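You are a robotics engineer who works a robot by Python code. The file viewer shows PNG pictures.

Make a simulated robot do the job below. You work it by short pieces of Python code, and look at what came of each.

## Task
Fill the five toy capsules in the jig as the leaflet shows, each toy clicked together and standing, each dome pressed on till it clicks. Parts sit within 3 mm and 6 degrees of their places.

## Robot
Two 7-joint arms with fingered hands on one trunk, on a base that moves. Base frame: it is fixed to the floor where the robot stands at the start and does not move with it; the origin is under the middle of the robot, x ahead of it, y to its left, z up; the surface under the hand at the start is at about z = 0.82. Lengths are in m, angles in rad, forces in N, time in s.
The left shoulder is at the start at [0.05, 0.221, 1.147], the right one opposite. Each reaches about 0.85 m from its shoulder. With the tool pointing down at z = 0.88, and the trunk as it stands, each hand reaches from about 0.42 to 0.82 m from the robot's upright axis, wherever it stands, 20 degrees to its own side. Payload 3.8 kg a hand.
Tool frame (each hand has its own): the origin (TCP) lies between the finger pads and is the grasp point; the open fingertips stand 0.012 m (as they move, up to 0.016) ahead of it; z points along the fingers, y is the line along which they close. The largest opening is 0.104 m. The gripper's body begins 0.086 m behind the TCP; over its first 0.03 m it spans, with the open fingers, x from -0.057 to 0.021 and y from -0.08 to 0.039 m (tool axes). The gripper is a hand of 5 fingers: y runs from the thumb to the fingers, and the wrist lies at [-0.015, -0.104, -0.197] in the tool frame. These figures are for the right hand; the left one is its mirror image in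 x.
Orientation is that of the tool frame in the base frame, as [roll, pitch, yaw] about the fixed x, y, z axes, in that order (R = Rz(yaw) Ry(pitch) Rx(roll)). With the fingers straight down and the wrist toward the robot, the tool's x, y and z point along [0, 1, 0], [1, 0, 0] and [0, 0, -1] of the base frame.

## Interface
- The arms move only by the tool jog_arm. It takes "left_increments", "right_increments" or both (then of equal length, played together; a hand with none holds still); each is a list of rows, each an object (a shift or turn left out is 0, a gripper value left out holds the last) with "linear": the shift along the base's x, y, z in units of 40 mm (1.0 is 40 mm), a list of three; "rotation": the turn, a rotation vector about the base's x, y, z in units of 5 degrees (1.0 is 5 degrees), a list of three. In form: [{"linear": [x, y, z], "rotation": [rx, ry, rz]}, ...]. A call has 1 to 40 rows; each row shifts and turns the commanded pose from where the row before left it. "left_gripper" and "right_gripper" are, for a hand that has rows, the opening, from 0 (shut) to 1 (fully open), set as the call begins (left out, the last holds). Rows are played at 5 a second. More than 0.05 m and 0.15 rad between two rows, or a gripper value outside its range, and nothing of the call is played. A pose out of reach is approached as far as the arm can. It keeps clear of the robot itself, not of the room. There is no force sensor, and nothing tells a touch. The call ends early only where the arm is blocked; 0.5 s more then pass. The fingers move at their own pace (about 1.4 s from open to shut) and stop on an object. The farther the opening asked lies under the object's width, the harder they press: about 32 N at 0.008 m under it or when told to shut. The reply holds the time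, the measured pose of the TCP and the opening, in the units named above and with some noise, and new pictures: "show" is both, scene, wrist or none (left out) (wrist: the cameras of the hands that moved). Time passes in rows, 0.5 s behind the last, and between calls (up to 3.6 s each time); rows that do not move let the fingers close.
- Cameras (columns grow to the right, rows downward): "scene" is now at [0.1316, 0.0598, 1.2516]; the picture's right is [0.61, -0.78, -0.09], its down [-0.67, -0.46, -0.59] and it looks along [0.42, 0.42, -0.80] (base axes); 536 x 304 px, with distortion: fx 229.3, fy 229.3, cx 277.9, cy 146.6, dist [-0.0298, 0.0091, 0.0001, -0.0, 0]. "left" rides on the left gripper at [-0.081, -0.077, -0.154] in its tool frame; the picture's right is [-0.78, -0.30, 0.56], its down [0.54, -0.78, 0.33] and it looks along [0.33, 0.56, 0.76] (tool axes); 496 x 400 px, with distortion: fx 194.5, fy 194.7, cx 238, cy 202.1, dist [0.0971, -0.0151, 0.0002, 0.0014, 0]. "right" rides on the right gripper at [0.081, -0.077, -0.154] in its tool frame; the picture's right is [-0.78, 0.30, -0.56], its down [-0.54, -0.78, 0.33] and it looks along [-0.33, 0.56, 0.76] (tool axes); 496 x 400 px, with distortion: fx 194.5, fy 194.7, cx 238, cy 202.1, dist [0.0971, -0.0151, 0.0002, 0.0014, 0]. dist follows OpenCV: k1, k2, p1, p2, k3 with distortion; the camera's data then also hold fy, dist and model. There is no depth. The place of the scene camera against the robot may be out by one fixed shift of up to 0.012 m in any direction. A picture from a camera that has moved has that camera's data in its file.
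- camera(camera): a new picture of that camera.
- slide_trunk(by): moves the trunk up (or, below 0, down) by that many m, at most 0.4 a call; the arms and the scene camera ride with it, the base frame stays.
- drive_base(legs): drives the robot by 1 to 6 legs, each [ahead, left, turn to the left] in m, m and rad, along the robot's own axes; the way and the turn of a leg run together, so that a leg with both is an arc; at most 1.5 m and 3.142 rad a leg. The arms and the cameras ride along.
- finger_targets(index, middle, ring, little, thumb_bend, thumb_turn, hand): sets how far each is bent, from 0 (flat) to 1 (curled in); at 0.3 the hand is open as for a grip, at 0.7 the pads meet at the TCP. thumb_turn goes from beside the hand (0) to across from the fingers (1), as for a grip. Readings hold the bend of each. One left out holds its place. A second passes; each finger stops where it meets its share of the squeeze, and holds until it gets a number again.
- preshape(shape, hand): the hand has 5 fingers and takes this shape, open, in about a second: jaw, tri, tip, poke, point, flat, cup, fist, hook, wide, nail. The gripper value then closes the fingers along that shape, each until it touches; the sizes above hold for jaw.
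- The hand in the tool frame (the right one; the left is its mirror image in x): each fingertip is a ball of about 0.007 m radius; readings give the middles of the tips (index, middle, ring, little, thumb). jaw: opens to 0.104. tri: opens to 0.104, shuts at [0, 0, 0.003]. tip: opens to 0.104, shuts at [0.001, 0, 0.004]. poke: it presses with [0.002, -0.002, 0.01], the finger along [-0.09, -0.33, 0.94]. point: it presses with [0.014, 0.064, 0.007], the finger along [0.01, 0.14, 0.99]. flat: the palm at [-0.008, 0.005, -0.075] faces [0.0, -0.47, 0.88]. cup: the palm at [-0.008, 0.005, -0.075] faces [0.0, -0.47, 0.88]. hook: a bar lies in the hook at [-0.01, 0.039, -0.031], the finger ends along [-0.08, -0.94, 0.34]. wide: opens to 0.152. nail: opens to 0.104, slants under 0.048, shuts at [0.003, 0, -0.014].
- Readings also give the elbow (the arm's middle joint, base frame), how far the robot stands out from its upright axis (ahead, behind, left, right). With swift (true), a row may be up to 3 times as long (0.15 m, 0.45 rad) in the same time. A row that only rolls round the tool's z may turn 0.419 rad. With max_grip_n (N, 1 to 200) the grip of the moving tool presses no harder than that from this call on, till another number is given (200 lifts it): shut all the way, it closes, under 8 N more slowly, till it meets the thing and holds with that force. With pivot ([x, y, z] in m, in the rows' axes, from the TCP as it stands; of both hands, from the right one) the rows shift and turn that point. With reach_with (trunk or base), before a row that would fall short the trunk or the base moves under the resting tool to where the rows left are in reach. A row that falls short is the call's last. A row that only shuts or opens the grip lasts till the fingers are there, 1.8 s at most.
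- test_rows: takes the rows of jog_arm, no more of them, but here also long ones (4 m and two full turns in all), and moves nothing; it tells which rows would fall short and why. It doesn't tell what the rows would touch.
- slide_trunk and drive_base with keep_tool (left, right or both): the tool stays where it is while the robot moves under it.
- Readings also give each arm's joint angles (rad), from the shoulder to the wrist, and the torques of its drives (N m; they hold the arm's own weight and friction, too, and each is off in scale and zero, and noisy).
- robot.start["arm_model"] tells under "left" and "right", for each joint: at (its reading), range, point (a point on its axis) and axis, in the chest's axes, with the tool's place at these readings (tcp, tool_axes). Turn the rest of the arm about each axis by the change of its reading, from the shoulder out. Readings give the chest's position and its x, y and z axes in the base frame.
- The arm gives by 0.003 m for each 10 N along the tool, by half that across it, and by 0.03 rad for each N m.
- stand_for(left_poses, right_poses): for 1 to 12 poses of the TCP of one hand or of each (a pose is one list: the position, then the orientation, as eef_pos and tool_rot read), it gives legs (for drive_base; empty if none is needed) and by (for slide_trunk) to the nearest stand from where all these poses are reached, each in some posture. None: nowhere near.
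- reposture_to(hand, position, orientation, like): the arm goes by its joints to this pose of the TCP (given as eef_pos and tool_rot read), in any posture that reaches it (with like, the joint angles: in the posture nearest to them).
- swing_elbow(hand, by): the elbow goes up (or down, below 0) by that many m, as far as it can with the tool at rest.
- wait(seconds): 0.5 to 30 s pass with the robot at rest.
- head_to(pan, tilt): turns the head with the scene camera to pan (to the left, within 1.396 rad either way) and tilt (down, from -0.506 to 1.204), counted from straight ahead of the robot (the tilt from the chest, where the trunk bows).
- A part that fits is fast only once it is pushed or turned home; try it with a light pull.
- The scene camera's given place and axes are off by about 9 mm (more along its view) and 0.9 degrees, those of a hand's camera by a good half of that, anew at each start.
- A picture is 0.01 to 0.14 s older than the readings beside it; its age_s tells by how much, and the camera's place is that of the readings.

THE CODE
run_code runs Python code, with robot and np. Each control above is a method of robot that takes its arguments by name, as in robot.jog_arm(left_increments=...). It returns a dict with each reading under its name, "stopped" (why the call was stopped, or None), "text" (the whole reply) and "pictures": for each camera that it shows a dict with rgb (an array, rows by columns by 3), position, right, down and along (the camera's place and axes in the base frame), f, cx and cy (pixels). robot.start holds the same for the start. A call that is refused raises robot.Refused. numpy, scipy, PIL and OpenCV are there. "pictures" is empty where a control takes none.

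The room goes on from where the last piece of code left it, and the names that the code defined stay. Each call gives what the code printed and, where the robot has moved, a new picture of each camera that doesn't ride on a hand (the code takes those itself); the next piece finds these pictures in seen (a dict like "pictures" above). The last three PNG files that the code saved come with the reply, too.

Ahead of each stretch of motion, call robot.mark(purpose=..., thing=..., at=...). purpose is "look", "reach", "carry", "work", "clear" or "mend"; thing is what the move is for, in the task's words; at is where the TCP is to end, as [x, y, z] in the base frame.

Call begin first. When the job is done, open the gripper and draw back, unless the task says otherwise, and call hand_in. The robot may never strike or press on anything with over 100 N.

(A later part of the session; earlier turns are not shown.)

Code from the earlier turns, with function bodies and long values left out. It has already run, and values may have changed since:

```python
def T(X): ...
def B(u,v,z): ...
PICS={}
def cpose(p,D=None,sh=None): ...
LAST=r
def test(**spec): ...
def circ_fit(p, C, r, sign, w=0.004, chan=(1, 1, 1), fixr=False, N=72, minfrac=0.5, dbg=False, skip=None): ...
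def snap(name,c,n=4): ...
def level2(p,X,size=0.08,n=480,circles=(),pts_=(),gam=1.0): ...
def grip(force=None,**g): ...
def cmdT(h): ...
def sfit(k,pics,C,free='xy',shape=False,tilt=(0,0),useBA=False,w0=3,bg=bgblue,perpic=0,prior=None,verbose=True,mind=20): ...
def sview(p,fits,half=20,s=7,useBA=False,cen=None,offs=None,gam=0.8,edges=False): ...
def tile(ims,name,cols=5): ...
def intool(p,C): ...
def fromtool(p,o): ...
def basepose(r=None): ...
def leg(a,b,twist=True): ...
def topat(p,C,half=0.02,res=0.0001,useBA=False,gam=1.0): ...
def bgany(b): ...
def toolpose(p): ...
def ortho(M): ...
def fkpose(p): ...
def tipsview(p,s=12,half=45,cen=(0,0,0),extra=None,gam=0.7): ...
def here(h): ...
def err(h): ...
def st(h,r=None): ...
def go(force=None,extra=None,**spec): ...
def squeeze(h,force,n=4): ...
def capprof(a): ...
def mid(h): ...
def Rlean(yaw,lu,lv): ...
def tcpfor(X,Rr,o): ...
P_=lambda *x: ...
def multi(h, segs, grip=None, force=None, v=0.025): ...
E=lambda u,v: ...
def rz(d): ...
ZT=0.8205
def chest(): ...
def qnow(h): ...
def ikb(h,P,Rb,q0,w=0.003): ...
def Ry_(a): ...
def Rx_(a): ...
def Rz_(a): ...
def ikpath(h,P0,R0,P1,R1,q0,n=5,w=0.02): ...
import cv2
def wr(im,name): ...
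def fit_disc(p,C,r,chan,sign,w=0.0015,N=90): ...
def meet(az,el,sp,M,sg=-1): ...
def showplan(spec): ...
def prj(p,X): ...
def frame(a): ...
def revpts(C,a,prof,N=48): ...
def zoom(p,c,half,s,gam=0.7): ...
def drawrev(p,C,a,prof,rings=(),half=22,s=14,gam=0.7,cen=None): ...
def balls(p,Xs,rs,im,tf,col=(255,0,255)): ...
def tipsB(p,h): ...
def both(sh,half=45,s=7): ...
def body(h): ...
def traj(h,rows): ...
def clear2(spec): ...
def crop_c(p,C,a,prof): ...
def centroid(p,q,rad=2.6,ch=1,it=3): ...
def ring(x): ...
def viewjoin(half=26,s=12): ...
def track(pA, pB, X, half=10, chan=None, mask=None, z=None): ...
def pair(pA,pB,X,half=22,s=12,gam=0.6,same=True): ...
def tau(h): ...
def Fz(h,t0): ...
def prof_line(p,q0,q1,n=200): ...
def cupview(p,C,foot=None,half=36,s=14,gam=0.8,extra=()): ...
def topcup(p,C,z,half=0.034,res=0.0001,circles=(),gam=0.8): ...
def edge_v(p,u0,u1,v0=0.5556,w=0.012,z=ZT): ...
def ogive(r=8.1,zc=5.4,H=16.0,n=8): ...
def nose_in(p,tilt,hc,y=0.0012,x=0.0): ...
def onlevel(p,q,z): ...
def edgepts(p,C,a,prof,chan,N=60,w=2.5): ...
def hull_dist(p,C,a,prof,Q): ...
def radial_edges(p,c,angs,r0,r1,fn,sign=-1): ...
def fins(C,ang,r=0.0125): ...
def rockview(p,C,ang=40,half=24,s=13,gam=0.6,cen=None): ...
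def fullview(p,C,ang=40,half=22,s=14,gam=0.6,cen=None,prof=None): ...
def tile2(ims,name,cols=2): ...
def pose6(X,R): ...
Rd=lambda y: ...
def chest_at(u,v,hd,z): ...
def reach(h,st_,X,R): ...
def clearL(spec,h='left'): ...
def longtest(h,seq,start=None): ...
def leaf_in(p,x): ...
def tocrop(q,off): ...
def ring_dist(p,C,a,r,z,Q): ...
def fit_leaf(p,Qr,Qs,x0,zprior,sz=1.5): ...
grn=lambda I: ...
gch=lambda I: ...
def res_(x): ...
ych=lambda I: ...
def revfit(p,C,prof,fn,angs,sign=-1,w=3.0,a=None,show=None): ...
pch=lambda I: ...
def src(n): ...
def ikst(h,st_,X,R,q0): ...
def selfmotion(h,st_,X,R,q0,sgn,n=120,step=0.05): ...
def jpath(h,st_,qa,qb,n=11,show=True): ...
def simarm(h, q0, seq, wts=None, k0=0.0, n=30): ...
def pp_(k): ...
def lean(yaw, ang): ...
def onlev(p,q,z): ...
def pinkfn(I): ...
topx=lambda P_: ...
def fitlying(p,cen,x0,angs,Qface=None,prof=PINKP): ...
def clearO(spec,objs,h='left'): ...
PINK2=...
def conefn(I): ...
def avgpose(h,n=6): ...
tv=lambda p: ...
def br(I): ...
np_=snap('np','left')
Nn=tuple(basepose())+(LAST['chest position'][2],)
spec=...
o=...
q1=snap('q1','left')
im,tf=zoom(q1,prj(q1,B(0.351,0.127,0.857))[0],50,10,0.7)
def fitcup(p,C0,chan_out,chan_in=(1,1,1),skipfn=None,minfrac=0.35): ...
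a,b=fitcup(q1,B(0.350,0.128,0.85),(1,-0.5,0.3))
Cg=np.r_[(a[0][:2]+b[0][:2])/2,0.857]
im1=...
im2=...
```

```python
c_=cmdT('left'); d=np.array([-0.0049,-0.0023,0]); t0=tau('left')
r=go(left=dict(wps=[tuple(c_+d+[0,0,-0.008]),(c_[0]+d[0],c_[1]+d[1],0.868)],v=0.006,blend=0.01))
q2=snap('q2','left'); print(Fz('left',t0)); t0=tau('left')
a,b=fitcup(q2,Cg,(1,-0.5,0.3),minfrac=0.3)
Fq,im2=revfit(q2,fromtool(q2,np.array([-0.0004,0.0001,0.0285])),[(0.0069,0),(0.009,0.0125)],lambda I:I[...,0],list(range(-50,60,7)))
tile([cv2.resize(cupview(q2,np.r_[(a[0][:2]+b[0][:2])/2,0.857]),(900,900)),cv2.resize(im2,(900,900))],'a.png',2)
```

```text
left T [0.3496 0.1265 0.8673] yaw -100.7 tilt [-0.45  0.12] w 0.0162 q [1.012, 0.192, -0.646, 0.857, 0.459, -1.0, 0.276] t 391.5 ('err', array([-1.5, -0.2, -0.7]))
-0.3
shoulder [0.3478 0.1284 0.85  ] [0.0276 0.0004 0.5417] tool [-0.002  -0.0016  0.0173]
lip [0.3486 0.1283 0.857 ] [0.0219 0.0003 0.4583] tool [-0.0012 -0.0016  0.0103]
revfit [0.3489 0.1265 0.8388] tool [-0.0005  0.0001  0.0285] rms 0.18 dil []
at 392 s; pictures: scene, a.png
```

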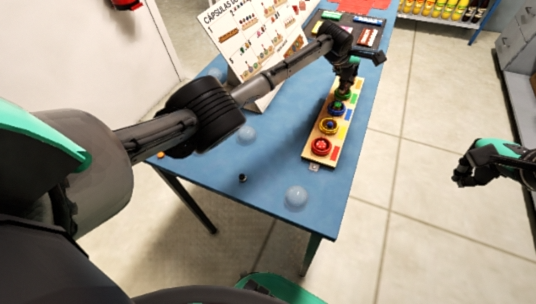

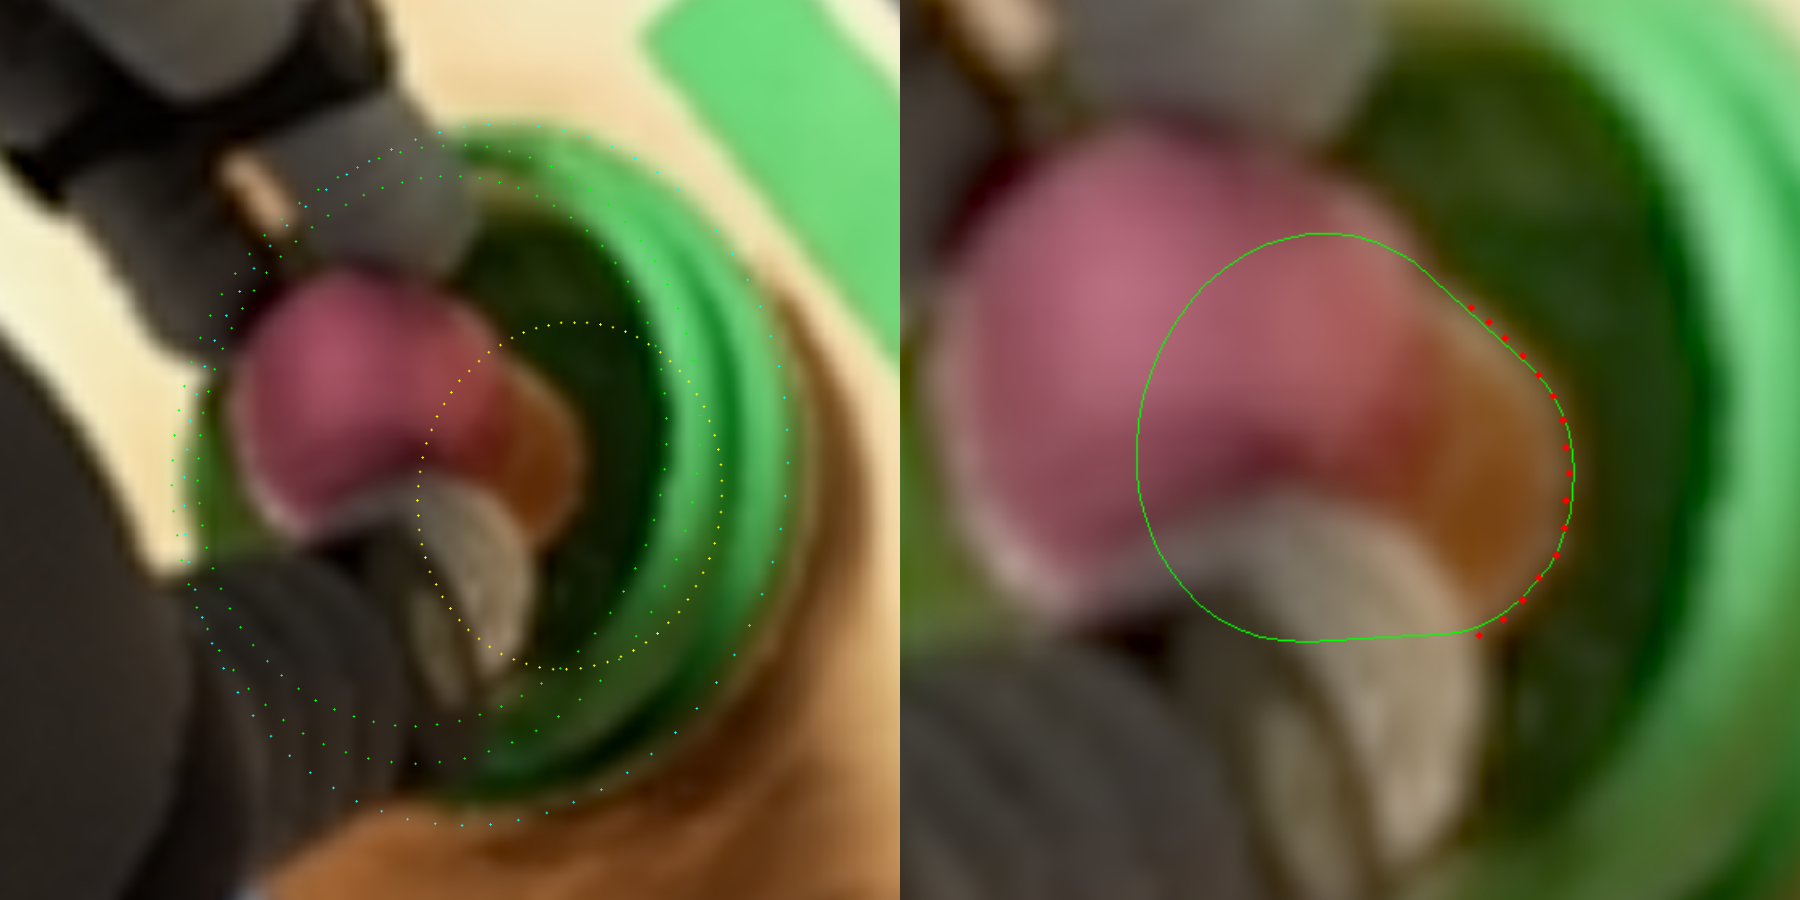

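```python
c_=cmdT('left'); d=np.array([-0.0006,0.0016,0])
r=go(left=dict(wps=[tuple(c_+d),tuple(c_+d+[0,0,-0.0028])],v=0.0015,blend=0.001))
q3=snap('q3','left'); print(Fz('left',t0),LAST['left_fingertips'])
a,b=fitcup(q3,Cg,(1,-0.5,0.3),minfrac=0.3)
Fq,im2=revfit(q3,fromtool(q3,np.array([-0.0004,0.0001,0.0285])),[(0.0069,0),(0.009,0.0125)],lambda I:I[...,0],list(range(-50,60,7)))
tile([cv2.resize(cupview(q3,np.r_[(a[0][:2]+b[0][:2])/2,0.857]),(560,560)),tv(q2),tv(q3)],'a.png',3)
```

```text
left T [0.3503 0.128  0.8659] yaw -100.6 tilt [-0.5  -0.05] w 0.0162 q [1.005, 0.194, -0.646, 0.866, 0.456, -0.998, 0.279] t 393.0 ('err', array([-0.2, -0.3,  0.7]))
0.3 [[-0.0082, 0.014, 0.0039], [0.0082, 0.0162, 0.0044], [0.0243, -0.0063, -0.0585], [0.0366, -0.0076, -0.0648], [-0.0004, -0.0149, 0.0028]]
shoulder [0.3494 0.1277 0.85  ] [0.0277 0.0003 0.5417] tool [-0.0007  0.0004  0.0159]
lip [0.3502 0.1272 0.857 ] [0.022  0.0002 0.4167] tool [0.0001 0.0008 0.0089]
revfit [0.3496 0.128  0.8374] tool [-0.0005 -0.      0.0285] rms 0.18 dil []
at 393 s; pictures: scene, a.png
```

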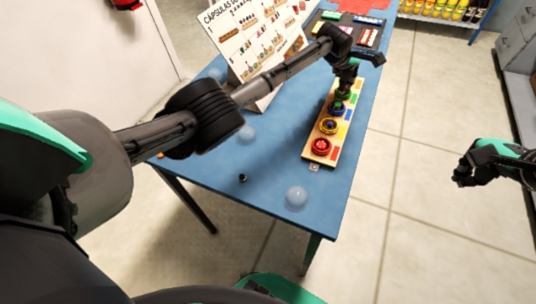

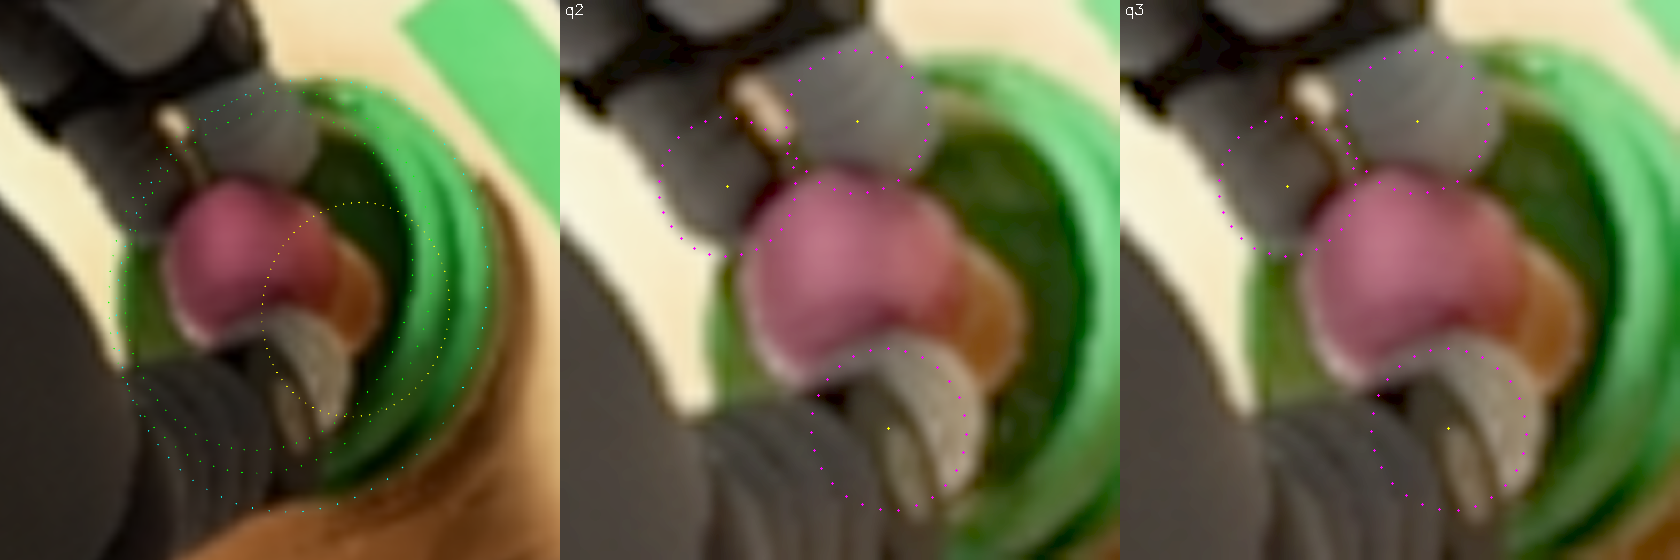

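```python
robot.mark(purpose='clear',thing='ice cream toy',at=list(B(0.353,0.127,0.90)))
r=grip(left=0.21)
q4=snap('q4','left')
c_=cmdT('left')
r=go(left=dict(wps=[tuple(c_+[0,0,0.012]),tuple(c_+[0.008,0,0.036])],v=0.010,grip=0.30,blend=0.01))
q5=snap('q5','left')
a,b=fitcup(q5,Cg,(1,-0.5,0.3),minfrac=0.3)
Cg5=np.r_[(a[0][:2]+b[0][:2])/2,0.857]
Pq,im1=revfit(q5,np.r_[Cg5[:2],0.8325+0.015],PINK2,lambda I:I[...,0]-I[...,1],list(range(0,360,10)))
print('toy - cup',T(Pq-Cg5)[:2]*1000)
tile([tv(q4),cv2.resize(cupview(q5,Cg5),(560,560)),im1],'a.png',3)
```

```text
left T [0.3499 0.128  0.8666] yaw -100.6 tilt [-0.44  0.06] w 0.023 q [1.005, 0.195, -0.646, 0.866, 0.456, -1.0, 0.279] t 394.3 ('err', array([-0.6, -0.3,  1.4]))
   tips [[-0.0094, 0.016, 0.004], [0.0091, 0.0195, 0.0025], [0.0005, -0.0168, 0.0014]]
left T [0.3579 0.1287 0.9029] yaw -100.5 tilt [-0.42  0.05] w 0.0316 q [1.021, 0.23, -0.625, 0.958, 0.471, -1.093, 0.279] t 395.9 ('err', array([-0.6,  0.4,  1.7]))
shoulder [0.3496 0.1265 0.85  ] [0.0275 0.0003 0.8056] tool [-0.0074  0.0037  0.0529]
lip [0.3497 0.1266 0.857 ] [0.0212 0.0002 0.6389] tool [-0.0073  0.0036  0.0459]
revfit [0.3502 0.128  0.8475] tool [-0.007   0.0021  0.0554] rms 0.62 dil [0.82]
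toy - cup [0.517  1.4695]
at 396 s; pictures: scene, a.png
```

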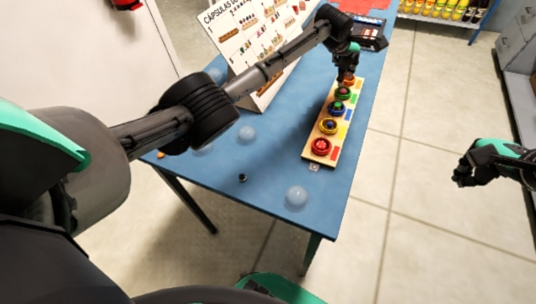

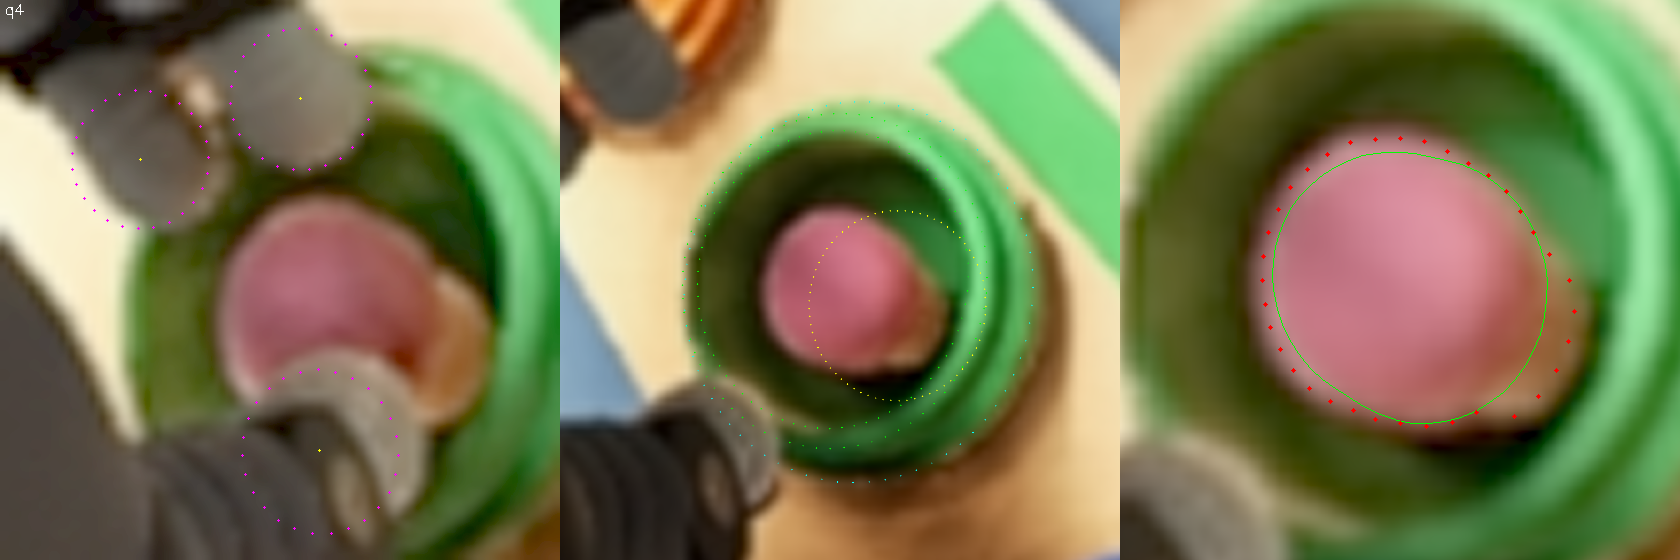

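```python
Pq,im1=revfit(q5,Pq,PINK2,lambda I:I[...,0]-I[...,1],list(range(95,340,10)))
Fq,im2=revfit(q5,np.r_[Cg5[:2],0.8325],[(0.0069,0),(0.009,0.0125)],lambda I:I[...,0],list(range(-20,90,7)))
print('top - cup',T(Pq-Cg5)[:2]*1000,'foot - cup',T(Fq-Cg5)[:2]*1000)
tile([im1,im2],'a.png',2)
# earlier close pictures of the striped tower
cands=[]
for k,p in PICS.items():
    if p['cam']=='scene': continue
    try:
        o_,Rc_=cpose(p); X=B(0.50,0.506,0.83); d=X-o_
        q=prj(p,X)[0]
        if d@Rc_[:,2]>0.05 and 10<q[0]<486 and 10<q[1]<390: cands.append((round(float(np.linalg.norm(d)),3),k,round(float(np.degrees(np.arcsin(-d[2]/np.linalg.norm(d)))))))
    except Exception as e: pass
print(sorted(cands)[:25])
```

```text
revfit [0.3506 0.1275 0.8475] tool [-0.0066  0.0025  0.0554] rms 0.26 dil [0.53]
revfit [0.3497 0.1293 0.8325] tool [-0.0076  0.0008  0.0704] rms 0.23 dil []
top - cup [0.9101 0.9439] foot - cup [0.0712 2.806 ]
[(0.178, 'pr4', 64), (0.179, 'pr6', 64), (0.183, 'pr3', 65), (0.183, 'pr5', 65), (0.188, 'pr2', 65), (0.19, 'L54', 56), (0.193, 'pr8', 66), (0.193, 'pr9', 65), (0.195, 'L55', 49), (0.195, 'L57', 53), (0.196, 'L56', 49), (0.196, 'pr10', 67), (0.199, 'pr7', 67), (0.201, 'L43', 62), (0.207, 'pe', 45), (0.211, 'L5', 53), (0.211, 'L6', 53), (0.226, 'L58', 54), (0.234, 'pn0', 52), (0.238, 'L49', 62), (0.253, 'L4', 60), (0.269, 'pl10', 44), (0.269, 'pl2', 44), (0.269, 'pl3', 44), (0.269, 'pl5', 44)]
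at 396 s; pictures: a.png
```

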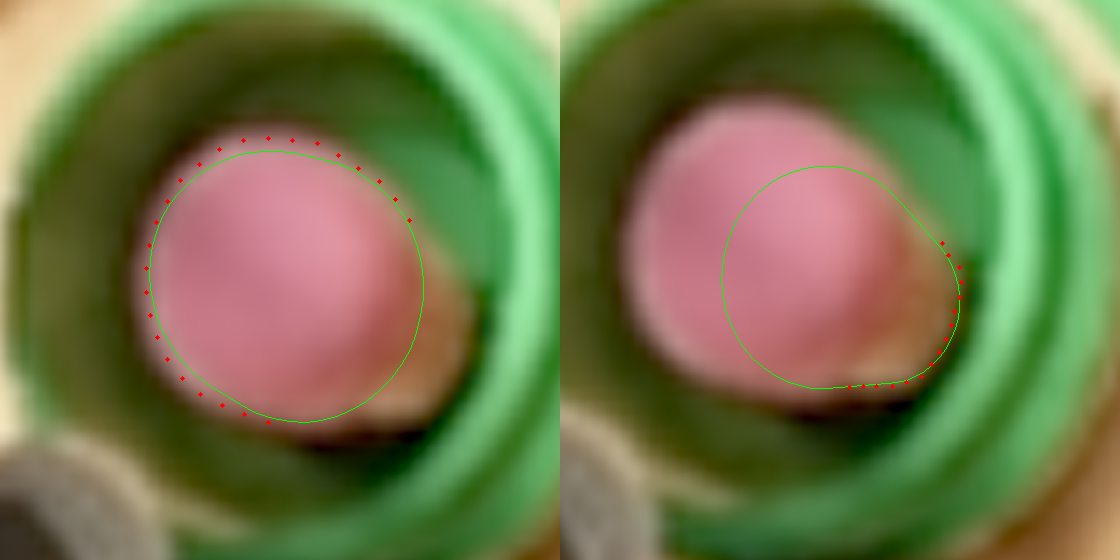

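```python
ims=[level2(PICS[k],B(0.50,0.506,0.83),size=0.05,n=460,gam=0.6) for k in ['L54','L55','L57','L43','pe','L5','L6','L58','pn0','pl10','pr4','pr8']]
tile(ims,'a.png',4)
```

```text
at 396 s; pictures: a.png
```

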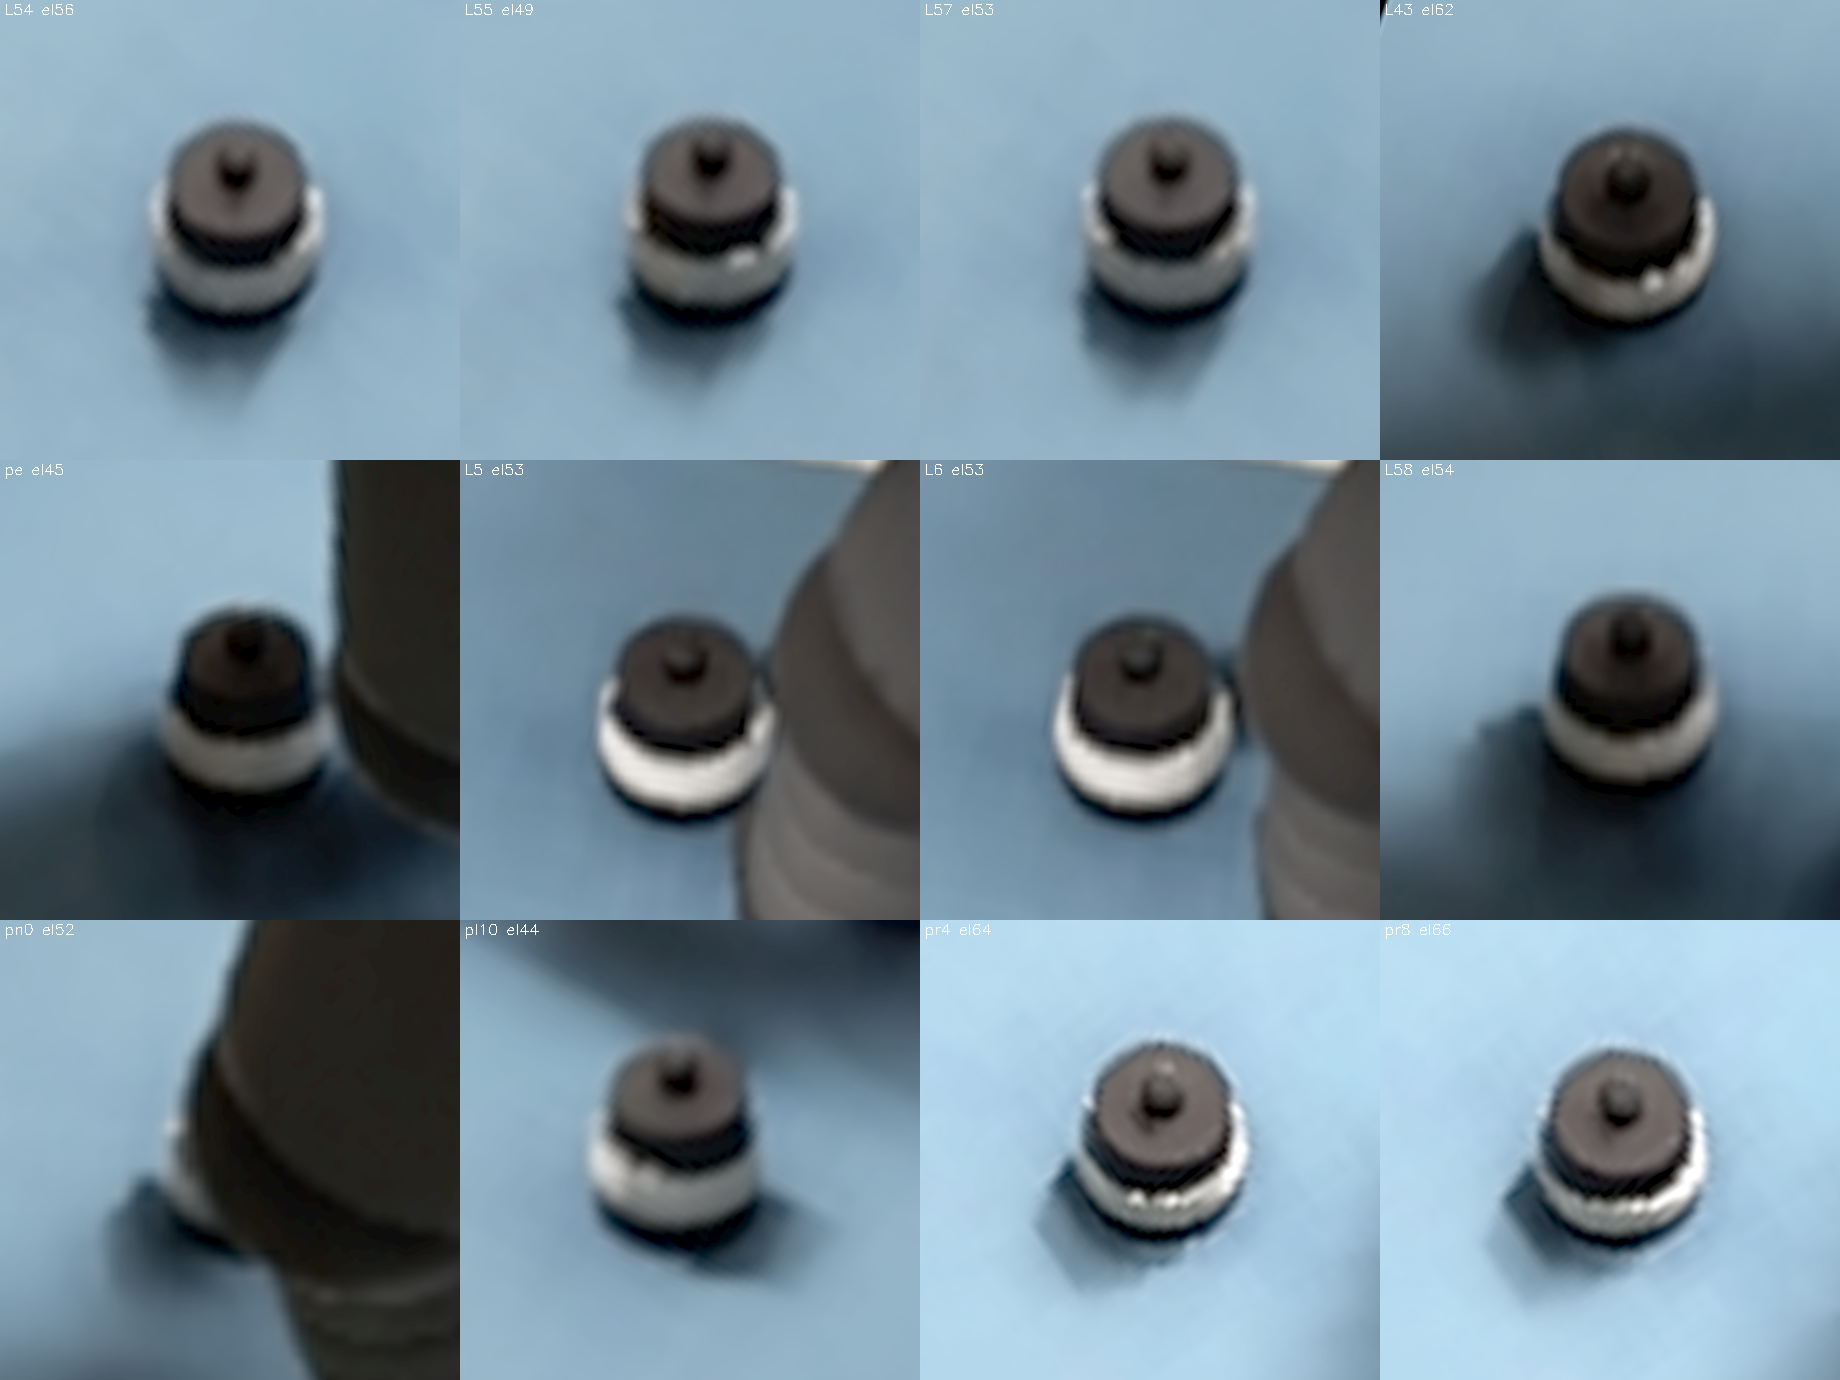

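```python
np.set_printoptions(precision=3)
for yw in (-130,-145):
    seq=[(Nn,cmdT('left'),Rd(-100)),(Nn,(0.43,0.33,0.905),Rd(-110)),(Nn,(0.62,0.46,0.90),Rd((-110+yw)/2)),(Nn,(0.741,0.529,0.868),Rd(yw)),(Nn,(0.741,0.529,0.832),Rd(yw)),(Nn,(0.56,0.52,0.84),Rd(yw)),(Nn,(0.5,0.506,0.872),Rd(yw)),(Nn,(0.5,0.506,0.845),Rd(yw))]
    o=simarm('left',LAST['left_joint angles'],seq,k0=0.01); print(yw); print(o[29::30].round(2))
    longtest('left',[(s_[1],s_[2]) for s_ in seq[1:]])
```

```text
-130
[[ 0.4   0.78 -0.44  2.02  0.64 -1.27  0.39  0.    0.68  0.67  1.02]
 [-0.74  0.91  0.67  2.2   1.27 -1.01 -0.32  0.    0.74  0.87  1.09]
 [-0.81  0.73  0.89  1.9   1.6  -1.22 -1.05  0.    0.71  0.91  1.08]
 [-0.74  0.7   0.8   1.84  1.55 -1.19 -1.11  0.    0.71  0.91  1.06]
 [-0.72  0.61  0.49  2.31  1.1  -1.06 -0.58  0.    0.68  0.92  1.04]
 [-0.58  0.65  0.33  2.43  0.93 -1.16 -0.33  0.    0.68  0.89  1.02]
 [-0.58  0.62  0.28  2.37  0.89 -1.1  -0.38  0.    0.68  0.89  1.02]]
every row is in reach
leaflet [132, 82, 109, 204, 170, 171, 174]
-145
[[ 0.4   0.78 -0.44  2.02  0.64 -1.27  0.39  0.    0.68  0.67  1.02]
 [-0.72  0.94  0.67  2.15  1.38 -1.04 -0.5   0.    0.74  0.86  1.09]
 [-0.75  0.82  0.85  1.8   1.69 -1.35 -1.29  0.    0.73  0.89  1.08]
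 [-0.69  0.79  0.75  1.74  1.65 -1.31 -1.35  0.    0.72  0.88  1.07]
 [-0.69  0.73  0.48  2.23  1.3  -1.12 -0.84  0.    0.7   0.89  1.05]
 [-0.55  0.78  0.33  2.35  1.17 -1.16 -0.58  0.    0.71  0.86  1.04]
 [-0.55  0.76  0.27  2.29  1.13 -1.11 -0.62  0.    0.71  0.86  1.04]]
every row is in reach
leaflet [132, 83, 109, 202, 171, 173, 177]
at 396 s; pictures: scene
```

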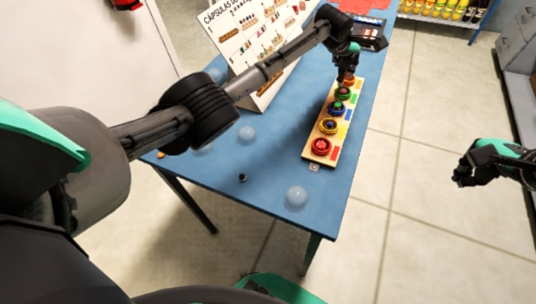

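```python
robot.mark(purpose='reach',thing='lighthouse top',at=list(B(0.741,0.529,0.832)))
spec=dict(left=dict(wps=[(0.43,0.33,0.905),(0.62,0.46,0.90),(0.741,0.529,0.885),(0.741,0.529,0.862)],yaw=-145,v=0.036,blend=0.08,rs=(0.2,0.95),grip=0.28))
clearL(spec); r=go(**spec)
r1=snap('r1','left')
OT2=[(0.0083,0),(0.0083,0.007),(0.0091,0.0073),(0.0091,0.008),(0.0006,0.0152)]
def orfn(I): return I[...,0]-I[...,2]
np.set_printoptions(precision=4)
Co,im=revfit(r1,B(0.741,0.529,ZT),OT2,orfn,list(range(0,360,10)))
tile([im,cv2.resize(tipsview(r1,s=8,half=45,cen=(0,0,0.02)),(560,560))],'a.png',2)
```

```text
leaflet clearance mm [188, 185, 178, 168, 158, 148, 140, 127, 111, 95, 85, 82, 88, 101, 118, 139, 163, 186, 198, 203]
left T [0.74  0.529 0.864] yaw -145.5 tilt [-0.24  0.26] w 0.0306 q [-0.782, 0.84, 0.838, 1.78, 1.719, -1.328, -1.307] t 400.1 ('err', array([-0.8, -0. ,  1.9]))
revfit [0.7396 0.5303 0.8205] tool [-0.0012 -0.0002  0.0434] rms 0.52 dil [-1.3]
at 400 s; pictures: scene, a.png
```

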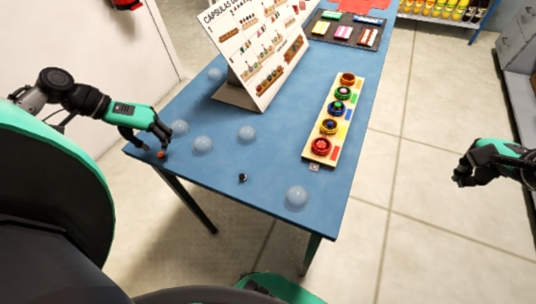

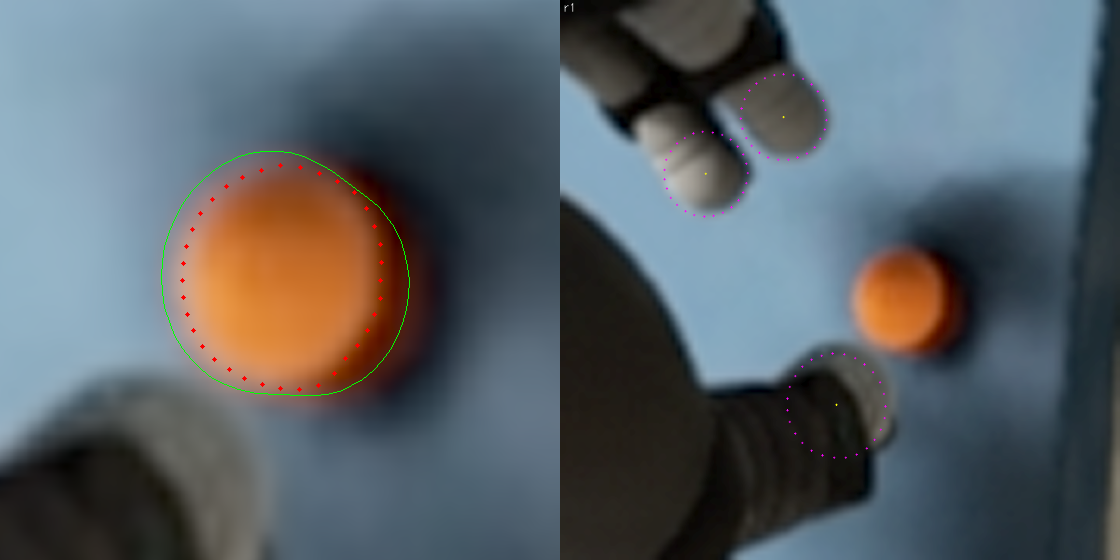

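```python
EAVE=[(0.0088,0.008)]
Co,im=revfit(r1,Co,EAVE,orfn,list(range(0,360,10)))
o=intool(r1,Co); c_=cmdT('left'); dxy=T(Co-toolpose(r1)[0]-Rd(-145)@np.array([0,0.0003,0])); dxy[2]=0; print(dxy)
r=go(left=dict(wps=[(c_[0]+dxy[0],c_[1]+dxy[1],0.852),(c_[0]+dxy[0],c_[1]+dxy[1],0.8345)],v=0.007,grip=0.26))
r2=snap('r2','left'); t0=tau('left')
Co2,im2=revfit(r2,Co,EAVE,orfn,list(range(0,360,10)))
tile([im,im2,tv(r2)],'a.png',3)
```

```text
revfit [0.7398 0.5317 0.8205] tool [-0.0022 -0.0012  0.0434] rms 0.16 dil [-0.31]
[-0.0002  0.0029  0.    ]
left T [0.7408 0.5303 0.8338] yaw -146.0 tilt [-0.2   0.38] w 0.029 q [-0.752, 0.831, 0.763, 1.73, 1.702, -1.292, -1.365] t 401.6 ('err', array([ 0. , -1.6, -0.7]))
revfit [0.7395 0.5304 0.8205] tool [-0.0007  0.001   0.0133] rms 0.39 dil [-0.19]
at 402 s; pictures: scene, a.png
```

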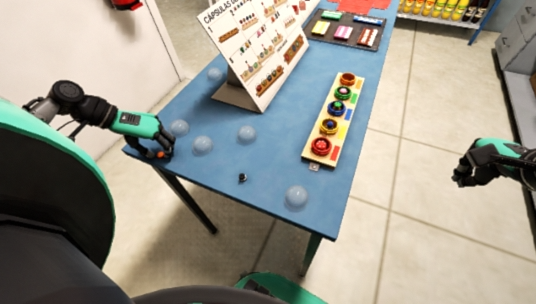

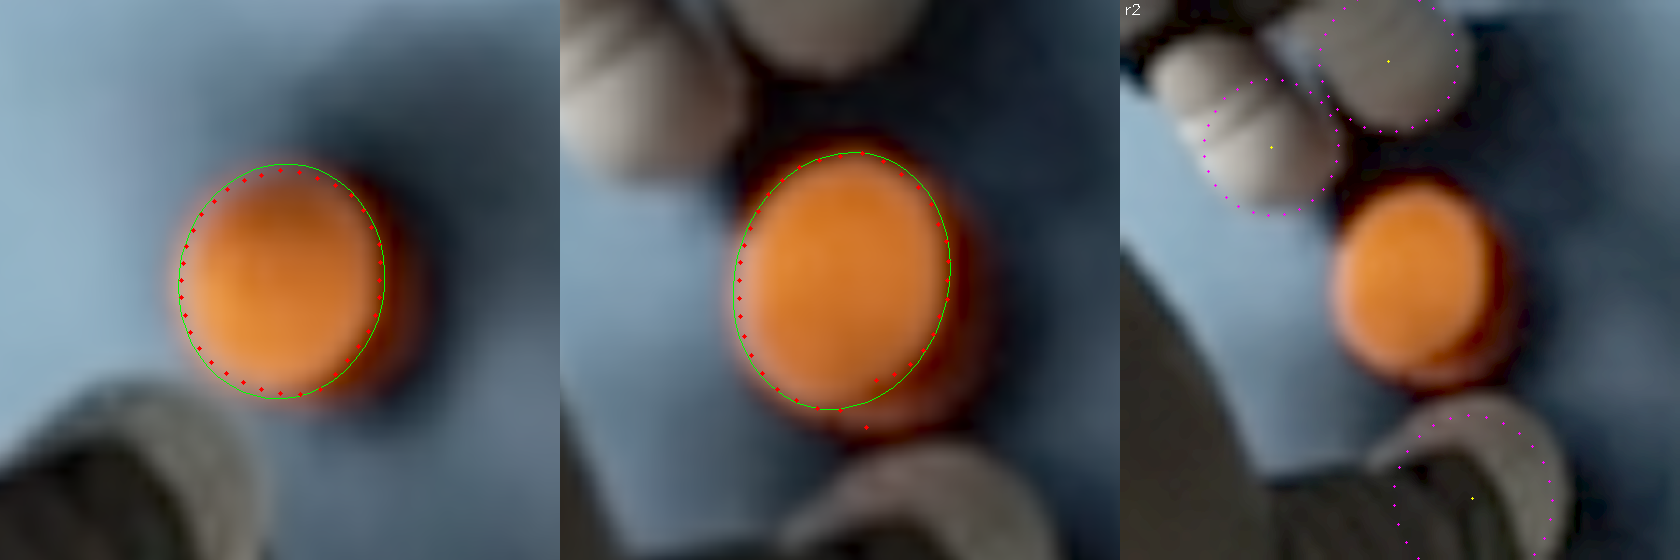

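```python
c_=cmdT('left'); dxy=T(Rd(-145)@np.array([-0.0005,0.0003,0]))
r=go(left=dict(wps=[(c_[0]+dxy[0],c_[1]+dxy[1],0.8317)],v=0.002)); print(Fz('left',t0),LAST['left_fingertips'])
r3=snap('r3','left')
Co3,im2=revfit(r3,Co2,EAVE,orfn,list(range(110,400,10)))
tile([im2,tv(r2),tv(r3)],'a.png',3)
```

```text
left T [0.7413 0.5326 0.8328] yaw -146.0 tilt [-0.18  0.4 ] w 0.029 q [-0.752, 0.829, 0.759, 1.73, 1.7, -1.288, -1.368] t 402.3 ('err', array([1. , 0.5, 1.1]))
0.5 [[-0.0077, 0.0215, 0.0038], [0.0089, 0.0216, 0.0052], [0.0252, -0.0069, -0.0565], [0.0363, -0.0079, -0.0622], [-0.0002, -0.0214, 0.003]]
revfit [0.74   0.532  0.8205] tool [-0.0001  0.0014  0.0123] rms 0.18 dil [-0.17]
at 402 s; pictures: scene, a.png
```

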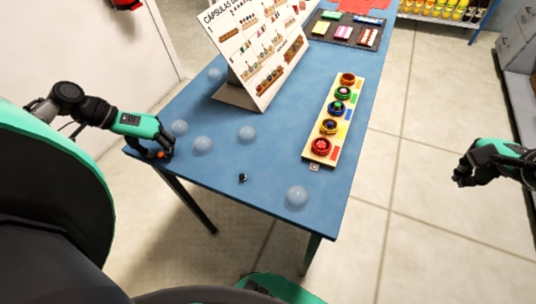

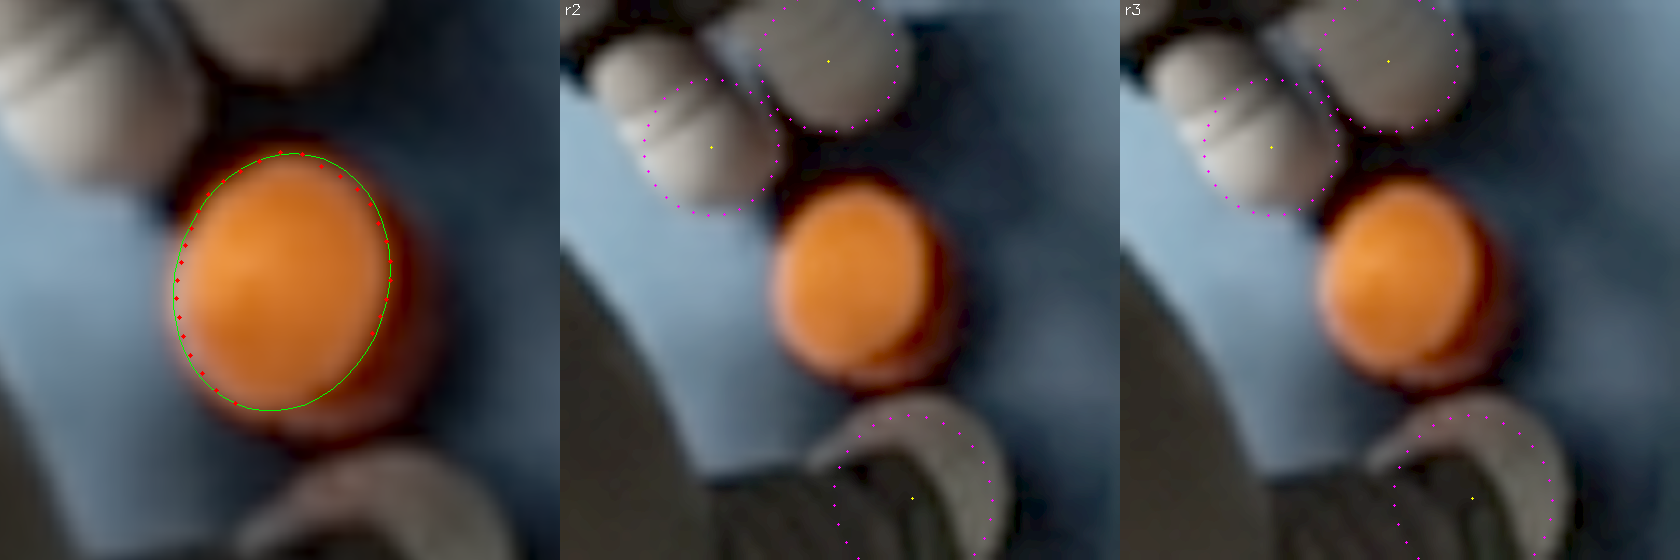

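```python
c_=cmdT('left')
r=go(left=dict(wps=[tuple(c_+[0,0,-0.0006])],v=0.002))
r=grip(force=1.5,left=0.0)
r4=snap('r4','left'); print(Fz('left',t0))
Co4,im2=revfit(r4,Co3,EAVE,orfn,list(range(-50,40,10))+list(range(140,190,10))+[240,250])
tile([im2,tv(r3),tv(r4)],'a.png',3)
```

```text
left T [0.7413 0.5326 0.8327] yaw -146.0 tilt [-0.19  0.4 ] w 0.029 q [-0.752, 0.829, 0.759, 1.73, 1.7, -1.288, -1.368] t 402.6 ('err', array([1. , 0.5, 1.6]))
left T [0.7409 0.5321 0.8327] yaw -146.0 tilt [-0.19  0.35] w 0.0115 q [-0.75, 0.829, 0.757, 1.728, 1.7, -1.286, -1.368] t 403.8 ('err', array([0.6, 0. , 1.6]))
   tips [[-0.009, 0.0098, 0.0038], [0.0094, 0.0106, 0.004], [0.0001, -0.0171, 0.0029]]
3.3
revfit [0.7411 0.5334 0.8205] tool [-0.0008 -0.0009  0.0122] rms 0.08 dil [-0.3]
at 404 s; pictures: scene, a.png
```

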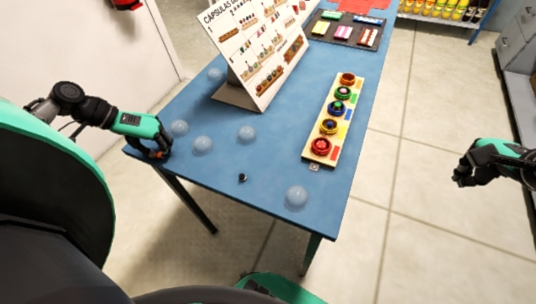

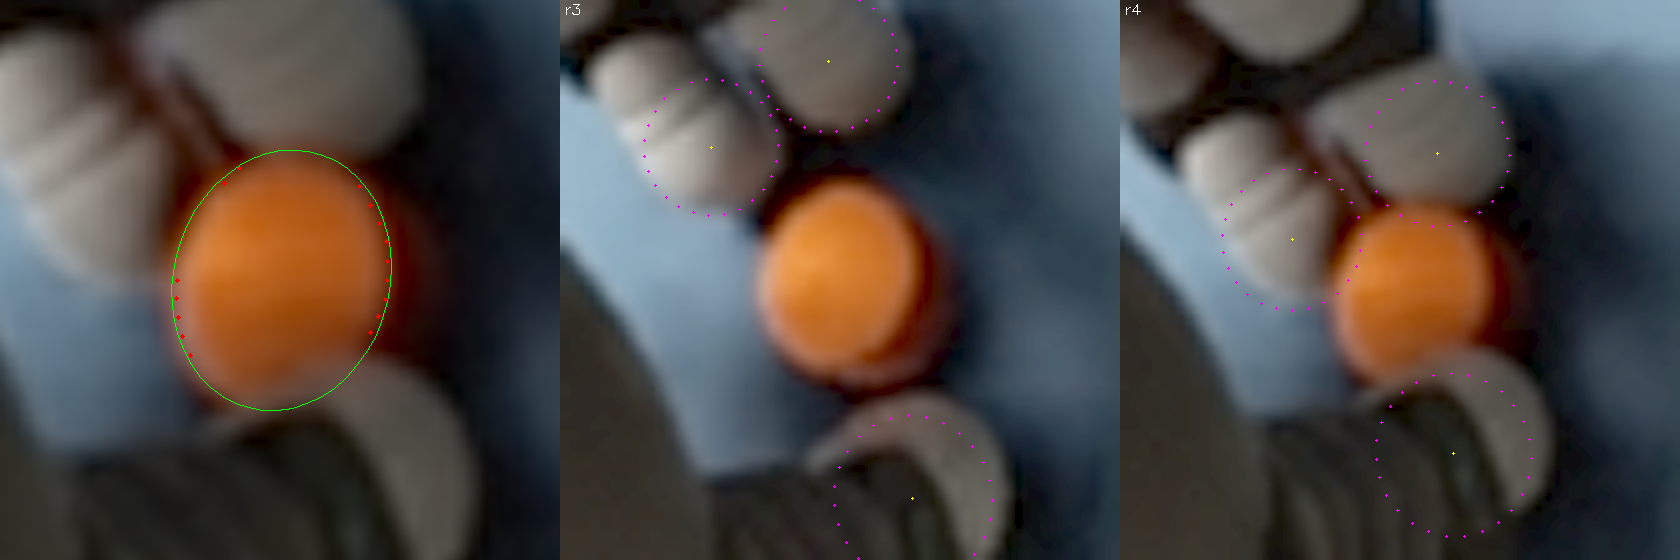

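```python
robot.mark(purpose='carry',thing='lighthouse top',at=list(B(0.499,0.506,0.849)))
c_=cmdT('left')
r=multi('left',[([tuple(c_+[0,0,0.0014])],None,2),([tuple(c_+[0,0,0.0017])],None,2),([tuple(c_+[-0.001,0,0.0065])],None,2),([tuple(c_+[-0.04,-0.004,0.0075])],None,5)])
r5=snap('r5','left'); print(LAST['left_fingertips'])
Co5,im2=revfit(r5,fromtool(r5,np.array([-0.0005,0,0.0125])),EAVE,orfn,list(range(-50,40,10))+list(range(140,190,10))+[240,250])
tile([im2,tv(r4),tv(r5)],'a.png',3)
```

```text
left T [0.7002 0.5284 0.8392] yaw -146.0 tilt [-0.09  0.37] w 0.0116 q [-0.782, 0.808, 0.737, 1.868, 1.655, -1.234, -1.258] t 406.5 ('err', array([-0.1,  0.3,  0.6]))
[[-0.009, 0.0089, 0.0039], [0.0083, 0.0095, 0.0037], [0.0239, -0.0071, -0.0572], [0.0362, -0.0074, -0.0645], [0.0001, -0.0164, 0.0033]]
revfit [0.7005 0.5294 0.8267] tool [-0.0006 -0.0008  0.0125] rms 0.15 dil [-0.38]
at 407 s; pictures: scene, a.png
```

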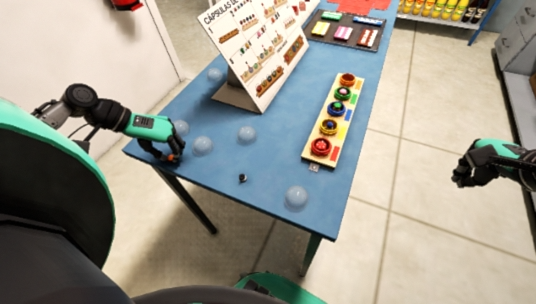

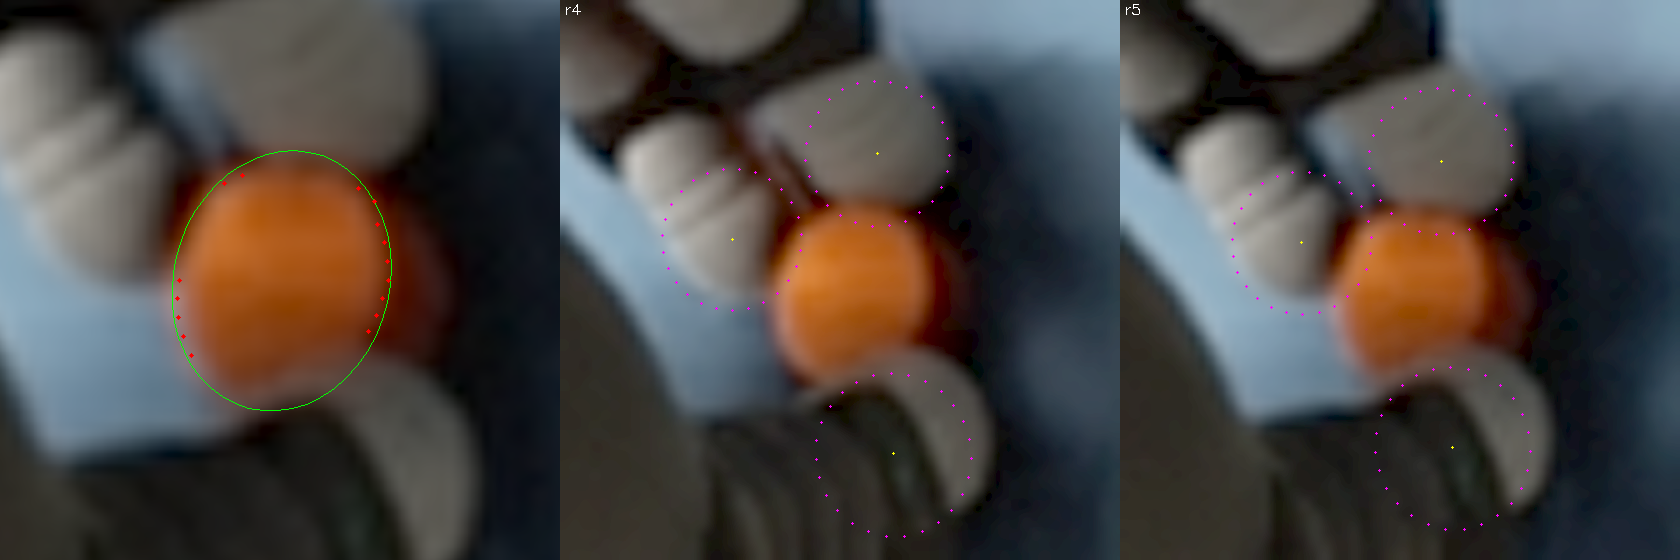

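```python
hv=np.array([0.498,0.505,0.870])+T(Rd(-145)@np.array([0.003,-0.004,0]))
spec=dict(left=dict(wps=[(0.575,0.525,0.840),(0.535,0.515,0.866),tuple(hv)],v=0.013,blend=0.03))
clearO(spec,[(0.652,0.462,0.826,0.029),(0.498,0.505,0.83,0.012),(0.556,0.384,0.826,0.029)])
r=go(**spec)
r6=snap('r6','left')
im,tf=zoom(r6,prj(r6,B(0.498,0.505,ZT+0.025))[0],28,20,0.6)
wr(im,'a.png'); tile([tv(r5),tv(r6)],'b.png',2)
```

```text
[[ 12  11   9   8  10  15  20  25  31  38  46  56  64  72  80  89  98 104 107]
 [146 142 134 121 108  96  84  72  60  48  38  30  24  18  14  13  13  15  17]
 [122 120 114 105  98  91  85  81  77  75  72  72  73  76  80  82  84  86  87]
 [ 26  26  26  26  26  26  26  26  27  27  27  30  36  43  50  54  55  57  57]]
left T [0.5021 0.5044 0.8699] yaw -145.9 tilt [-0.15  0.48] w 0.0116 q [-0.628, 0.93, 0.354, 2.328, 1.257, -1.038, -0.562] t 410.6 ('err', array([-0.9, -0.4, -0.1]))
at 411 s; pictures: scene, a.png, b.png
```

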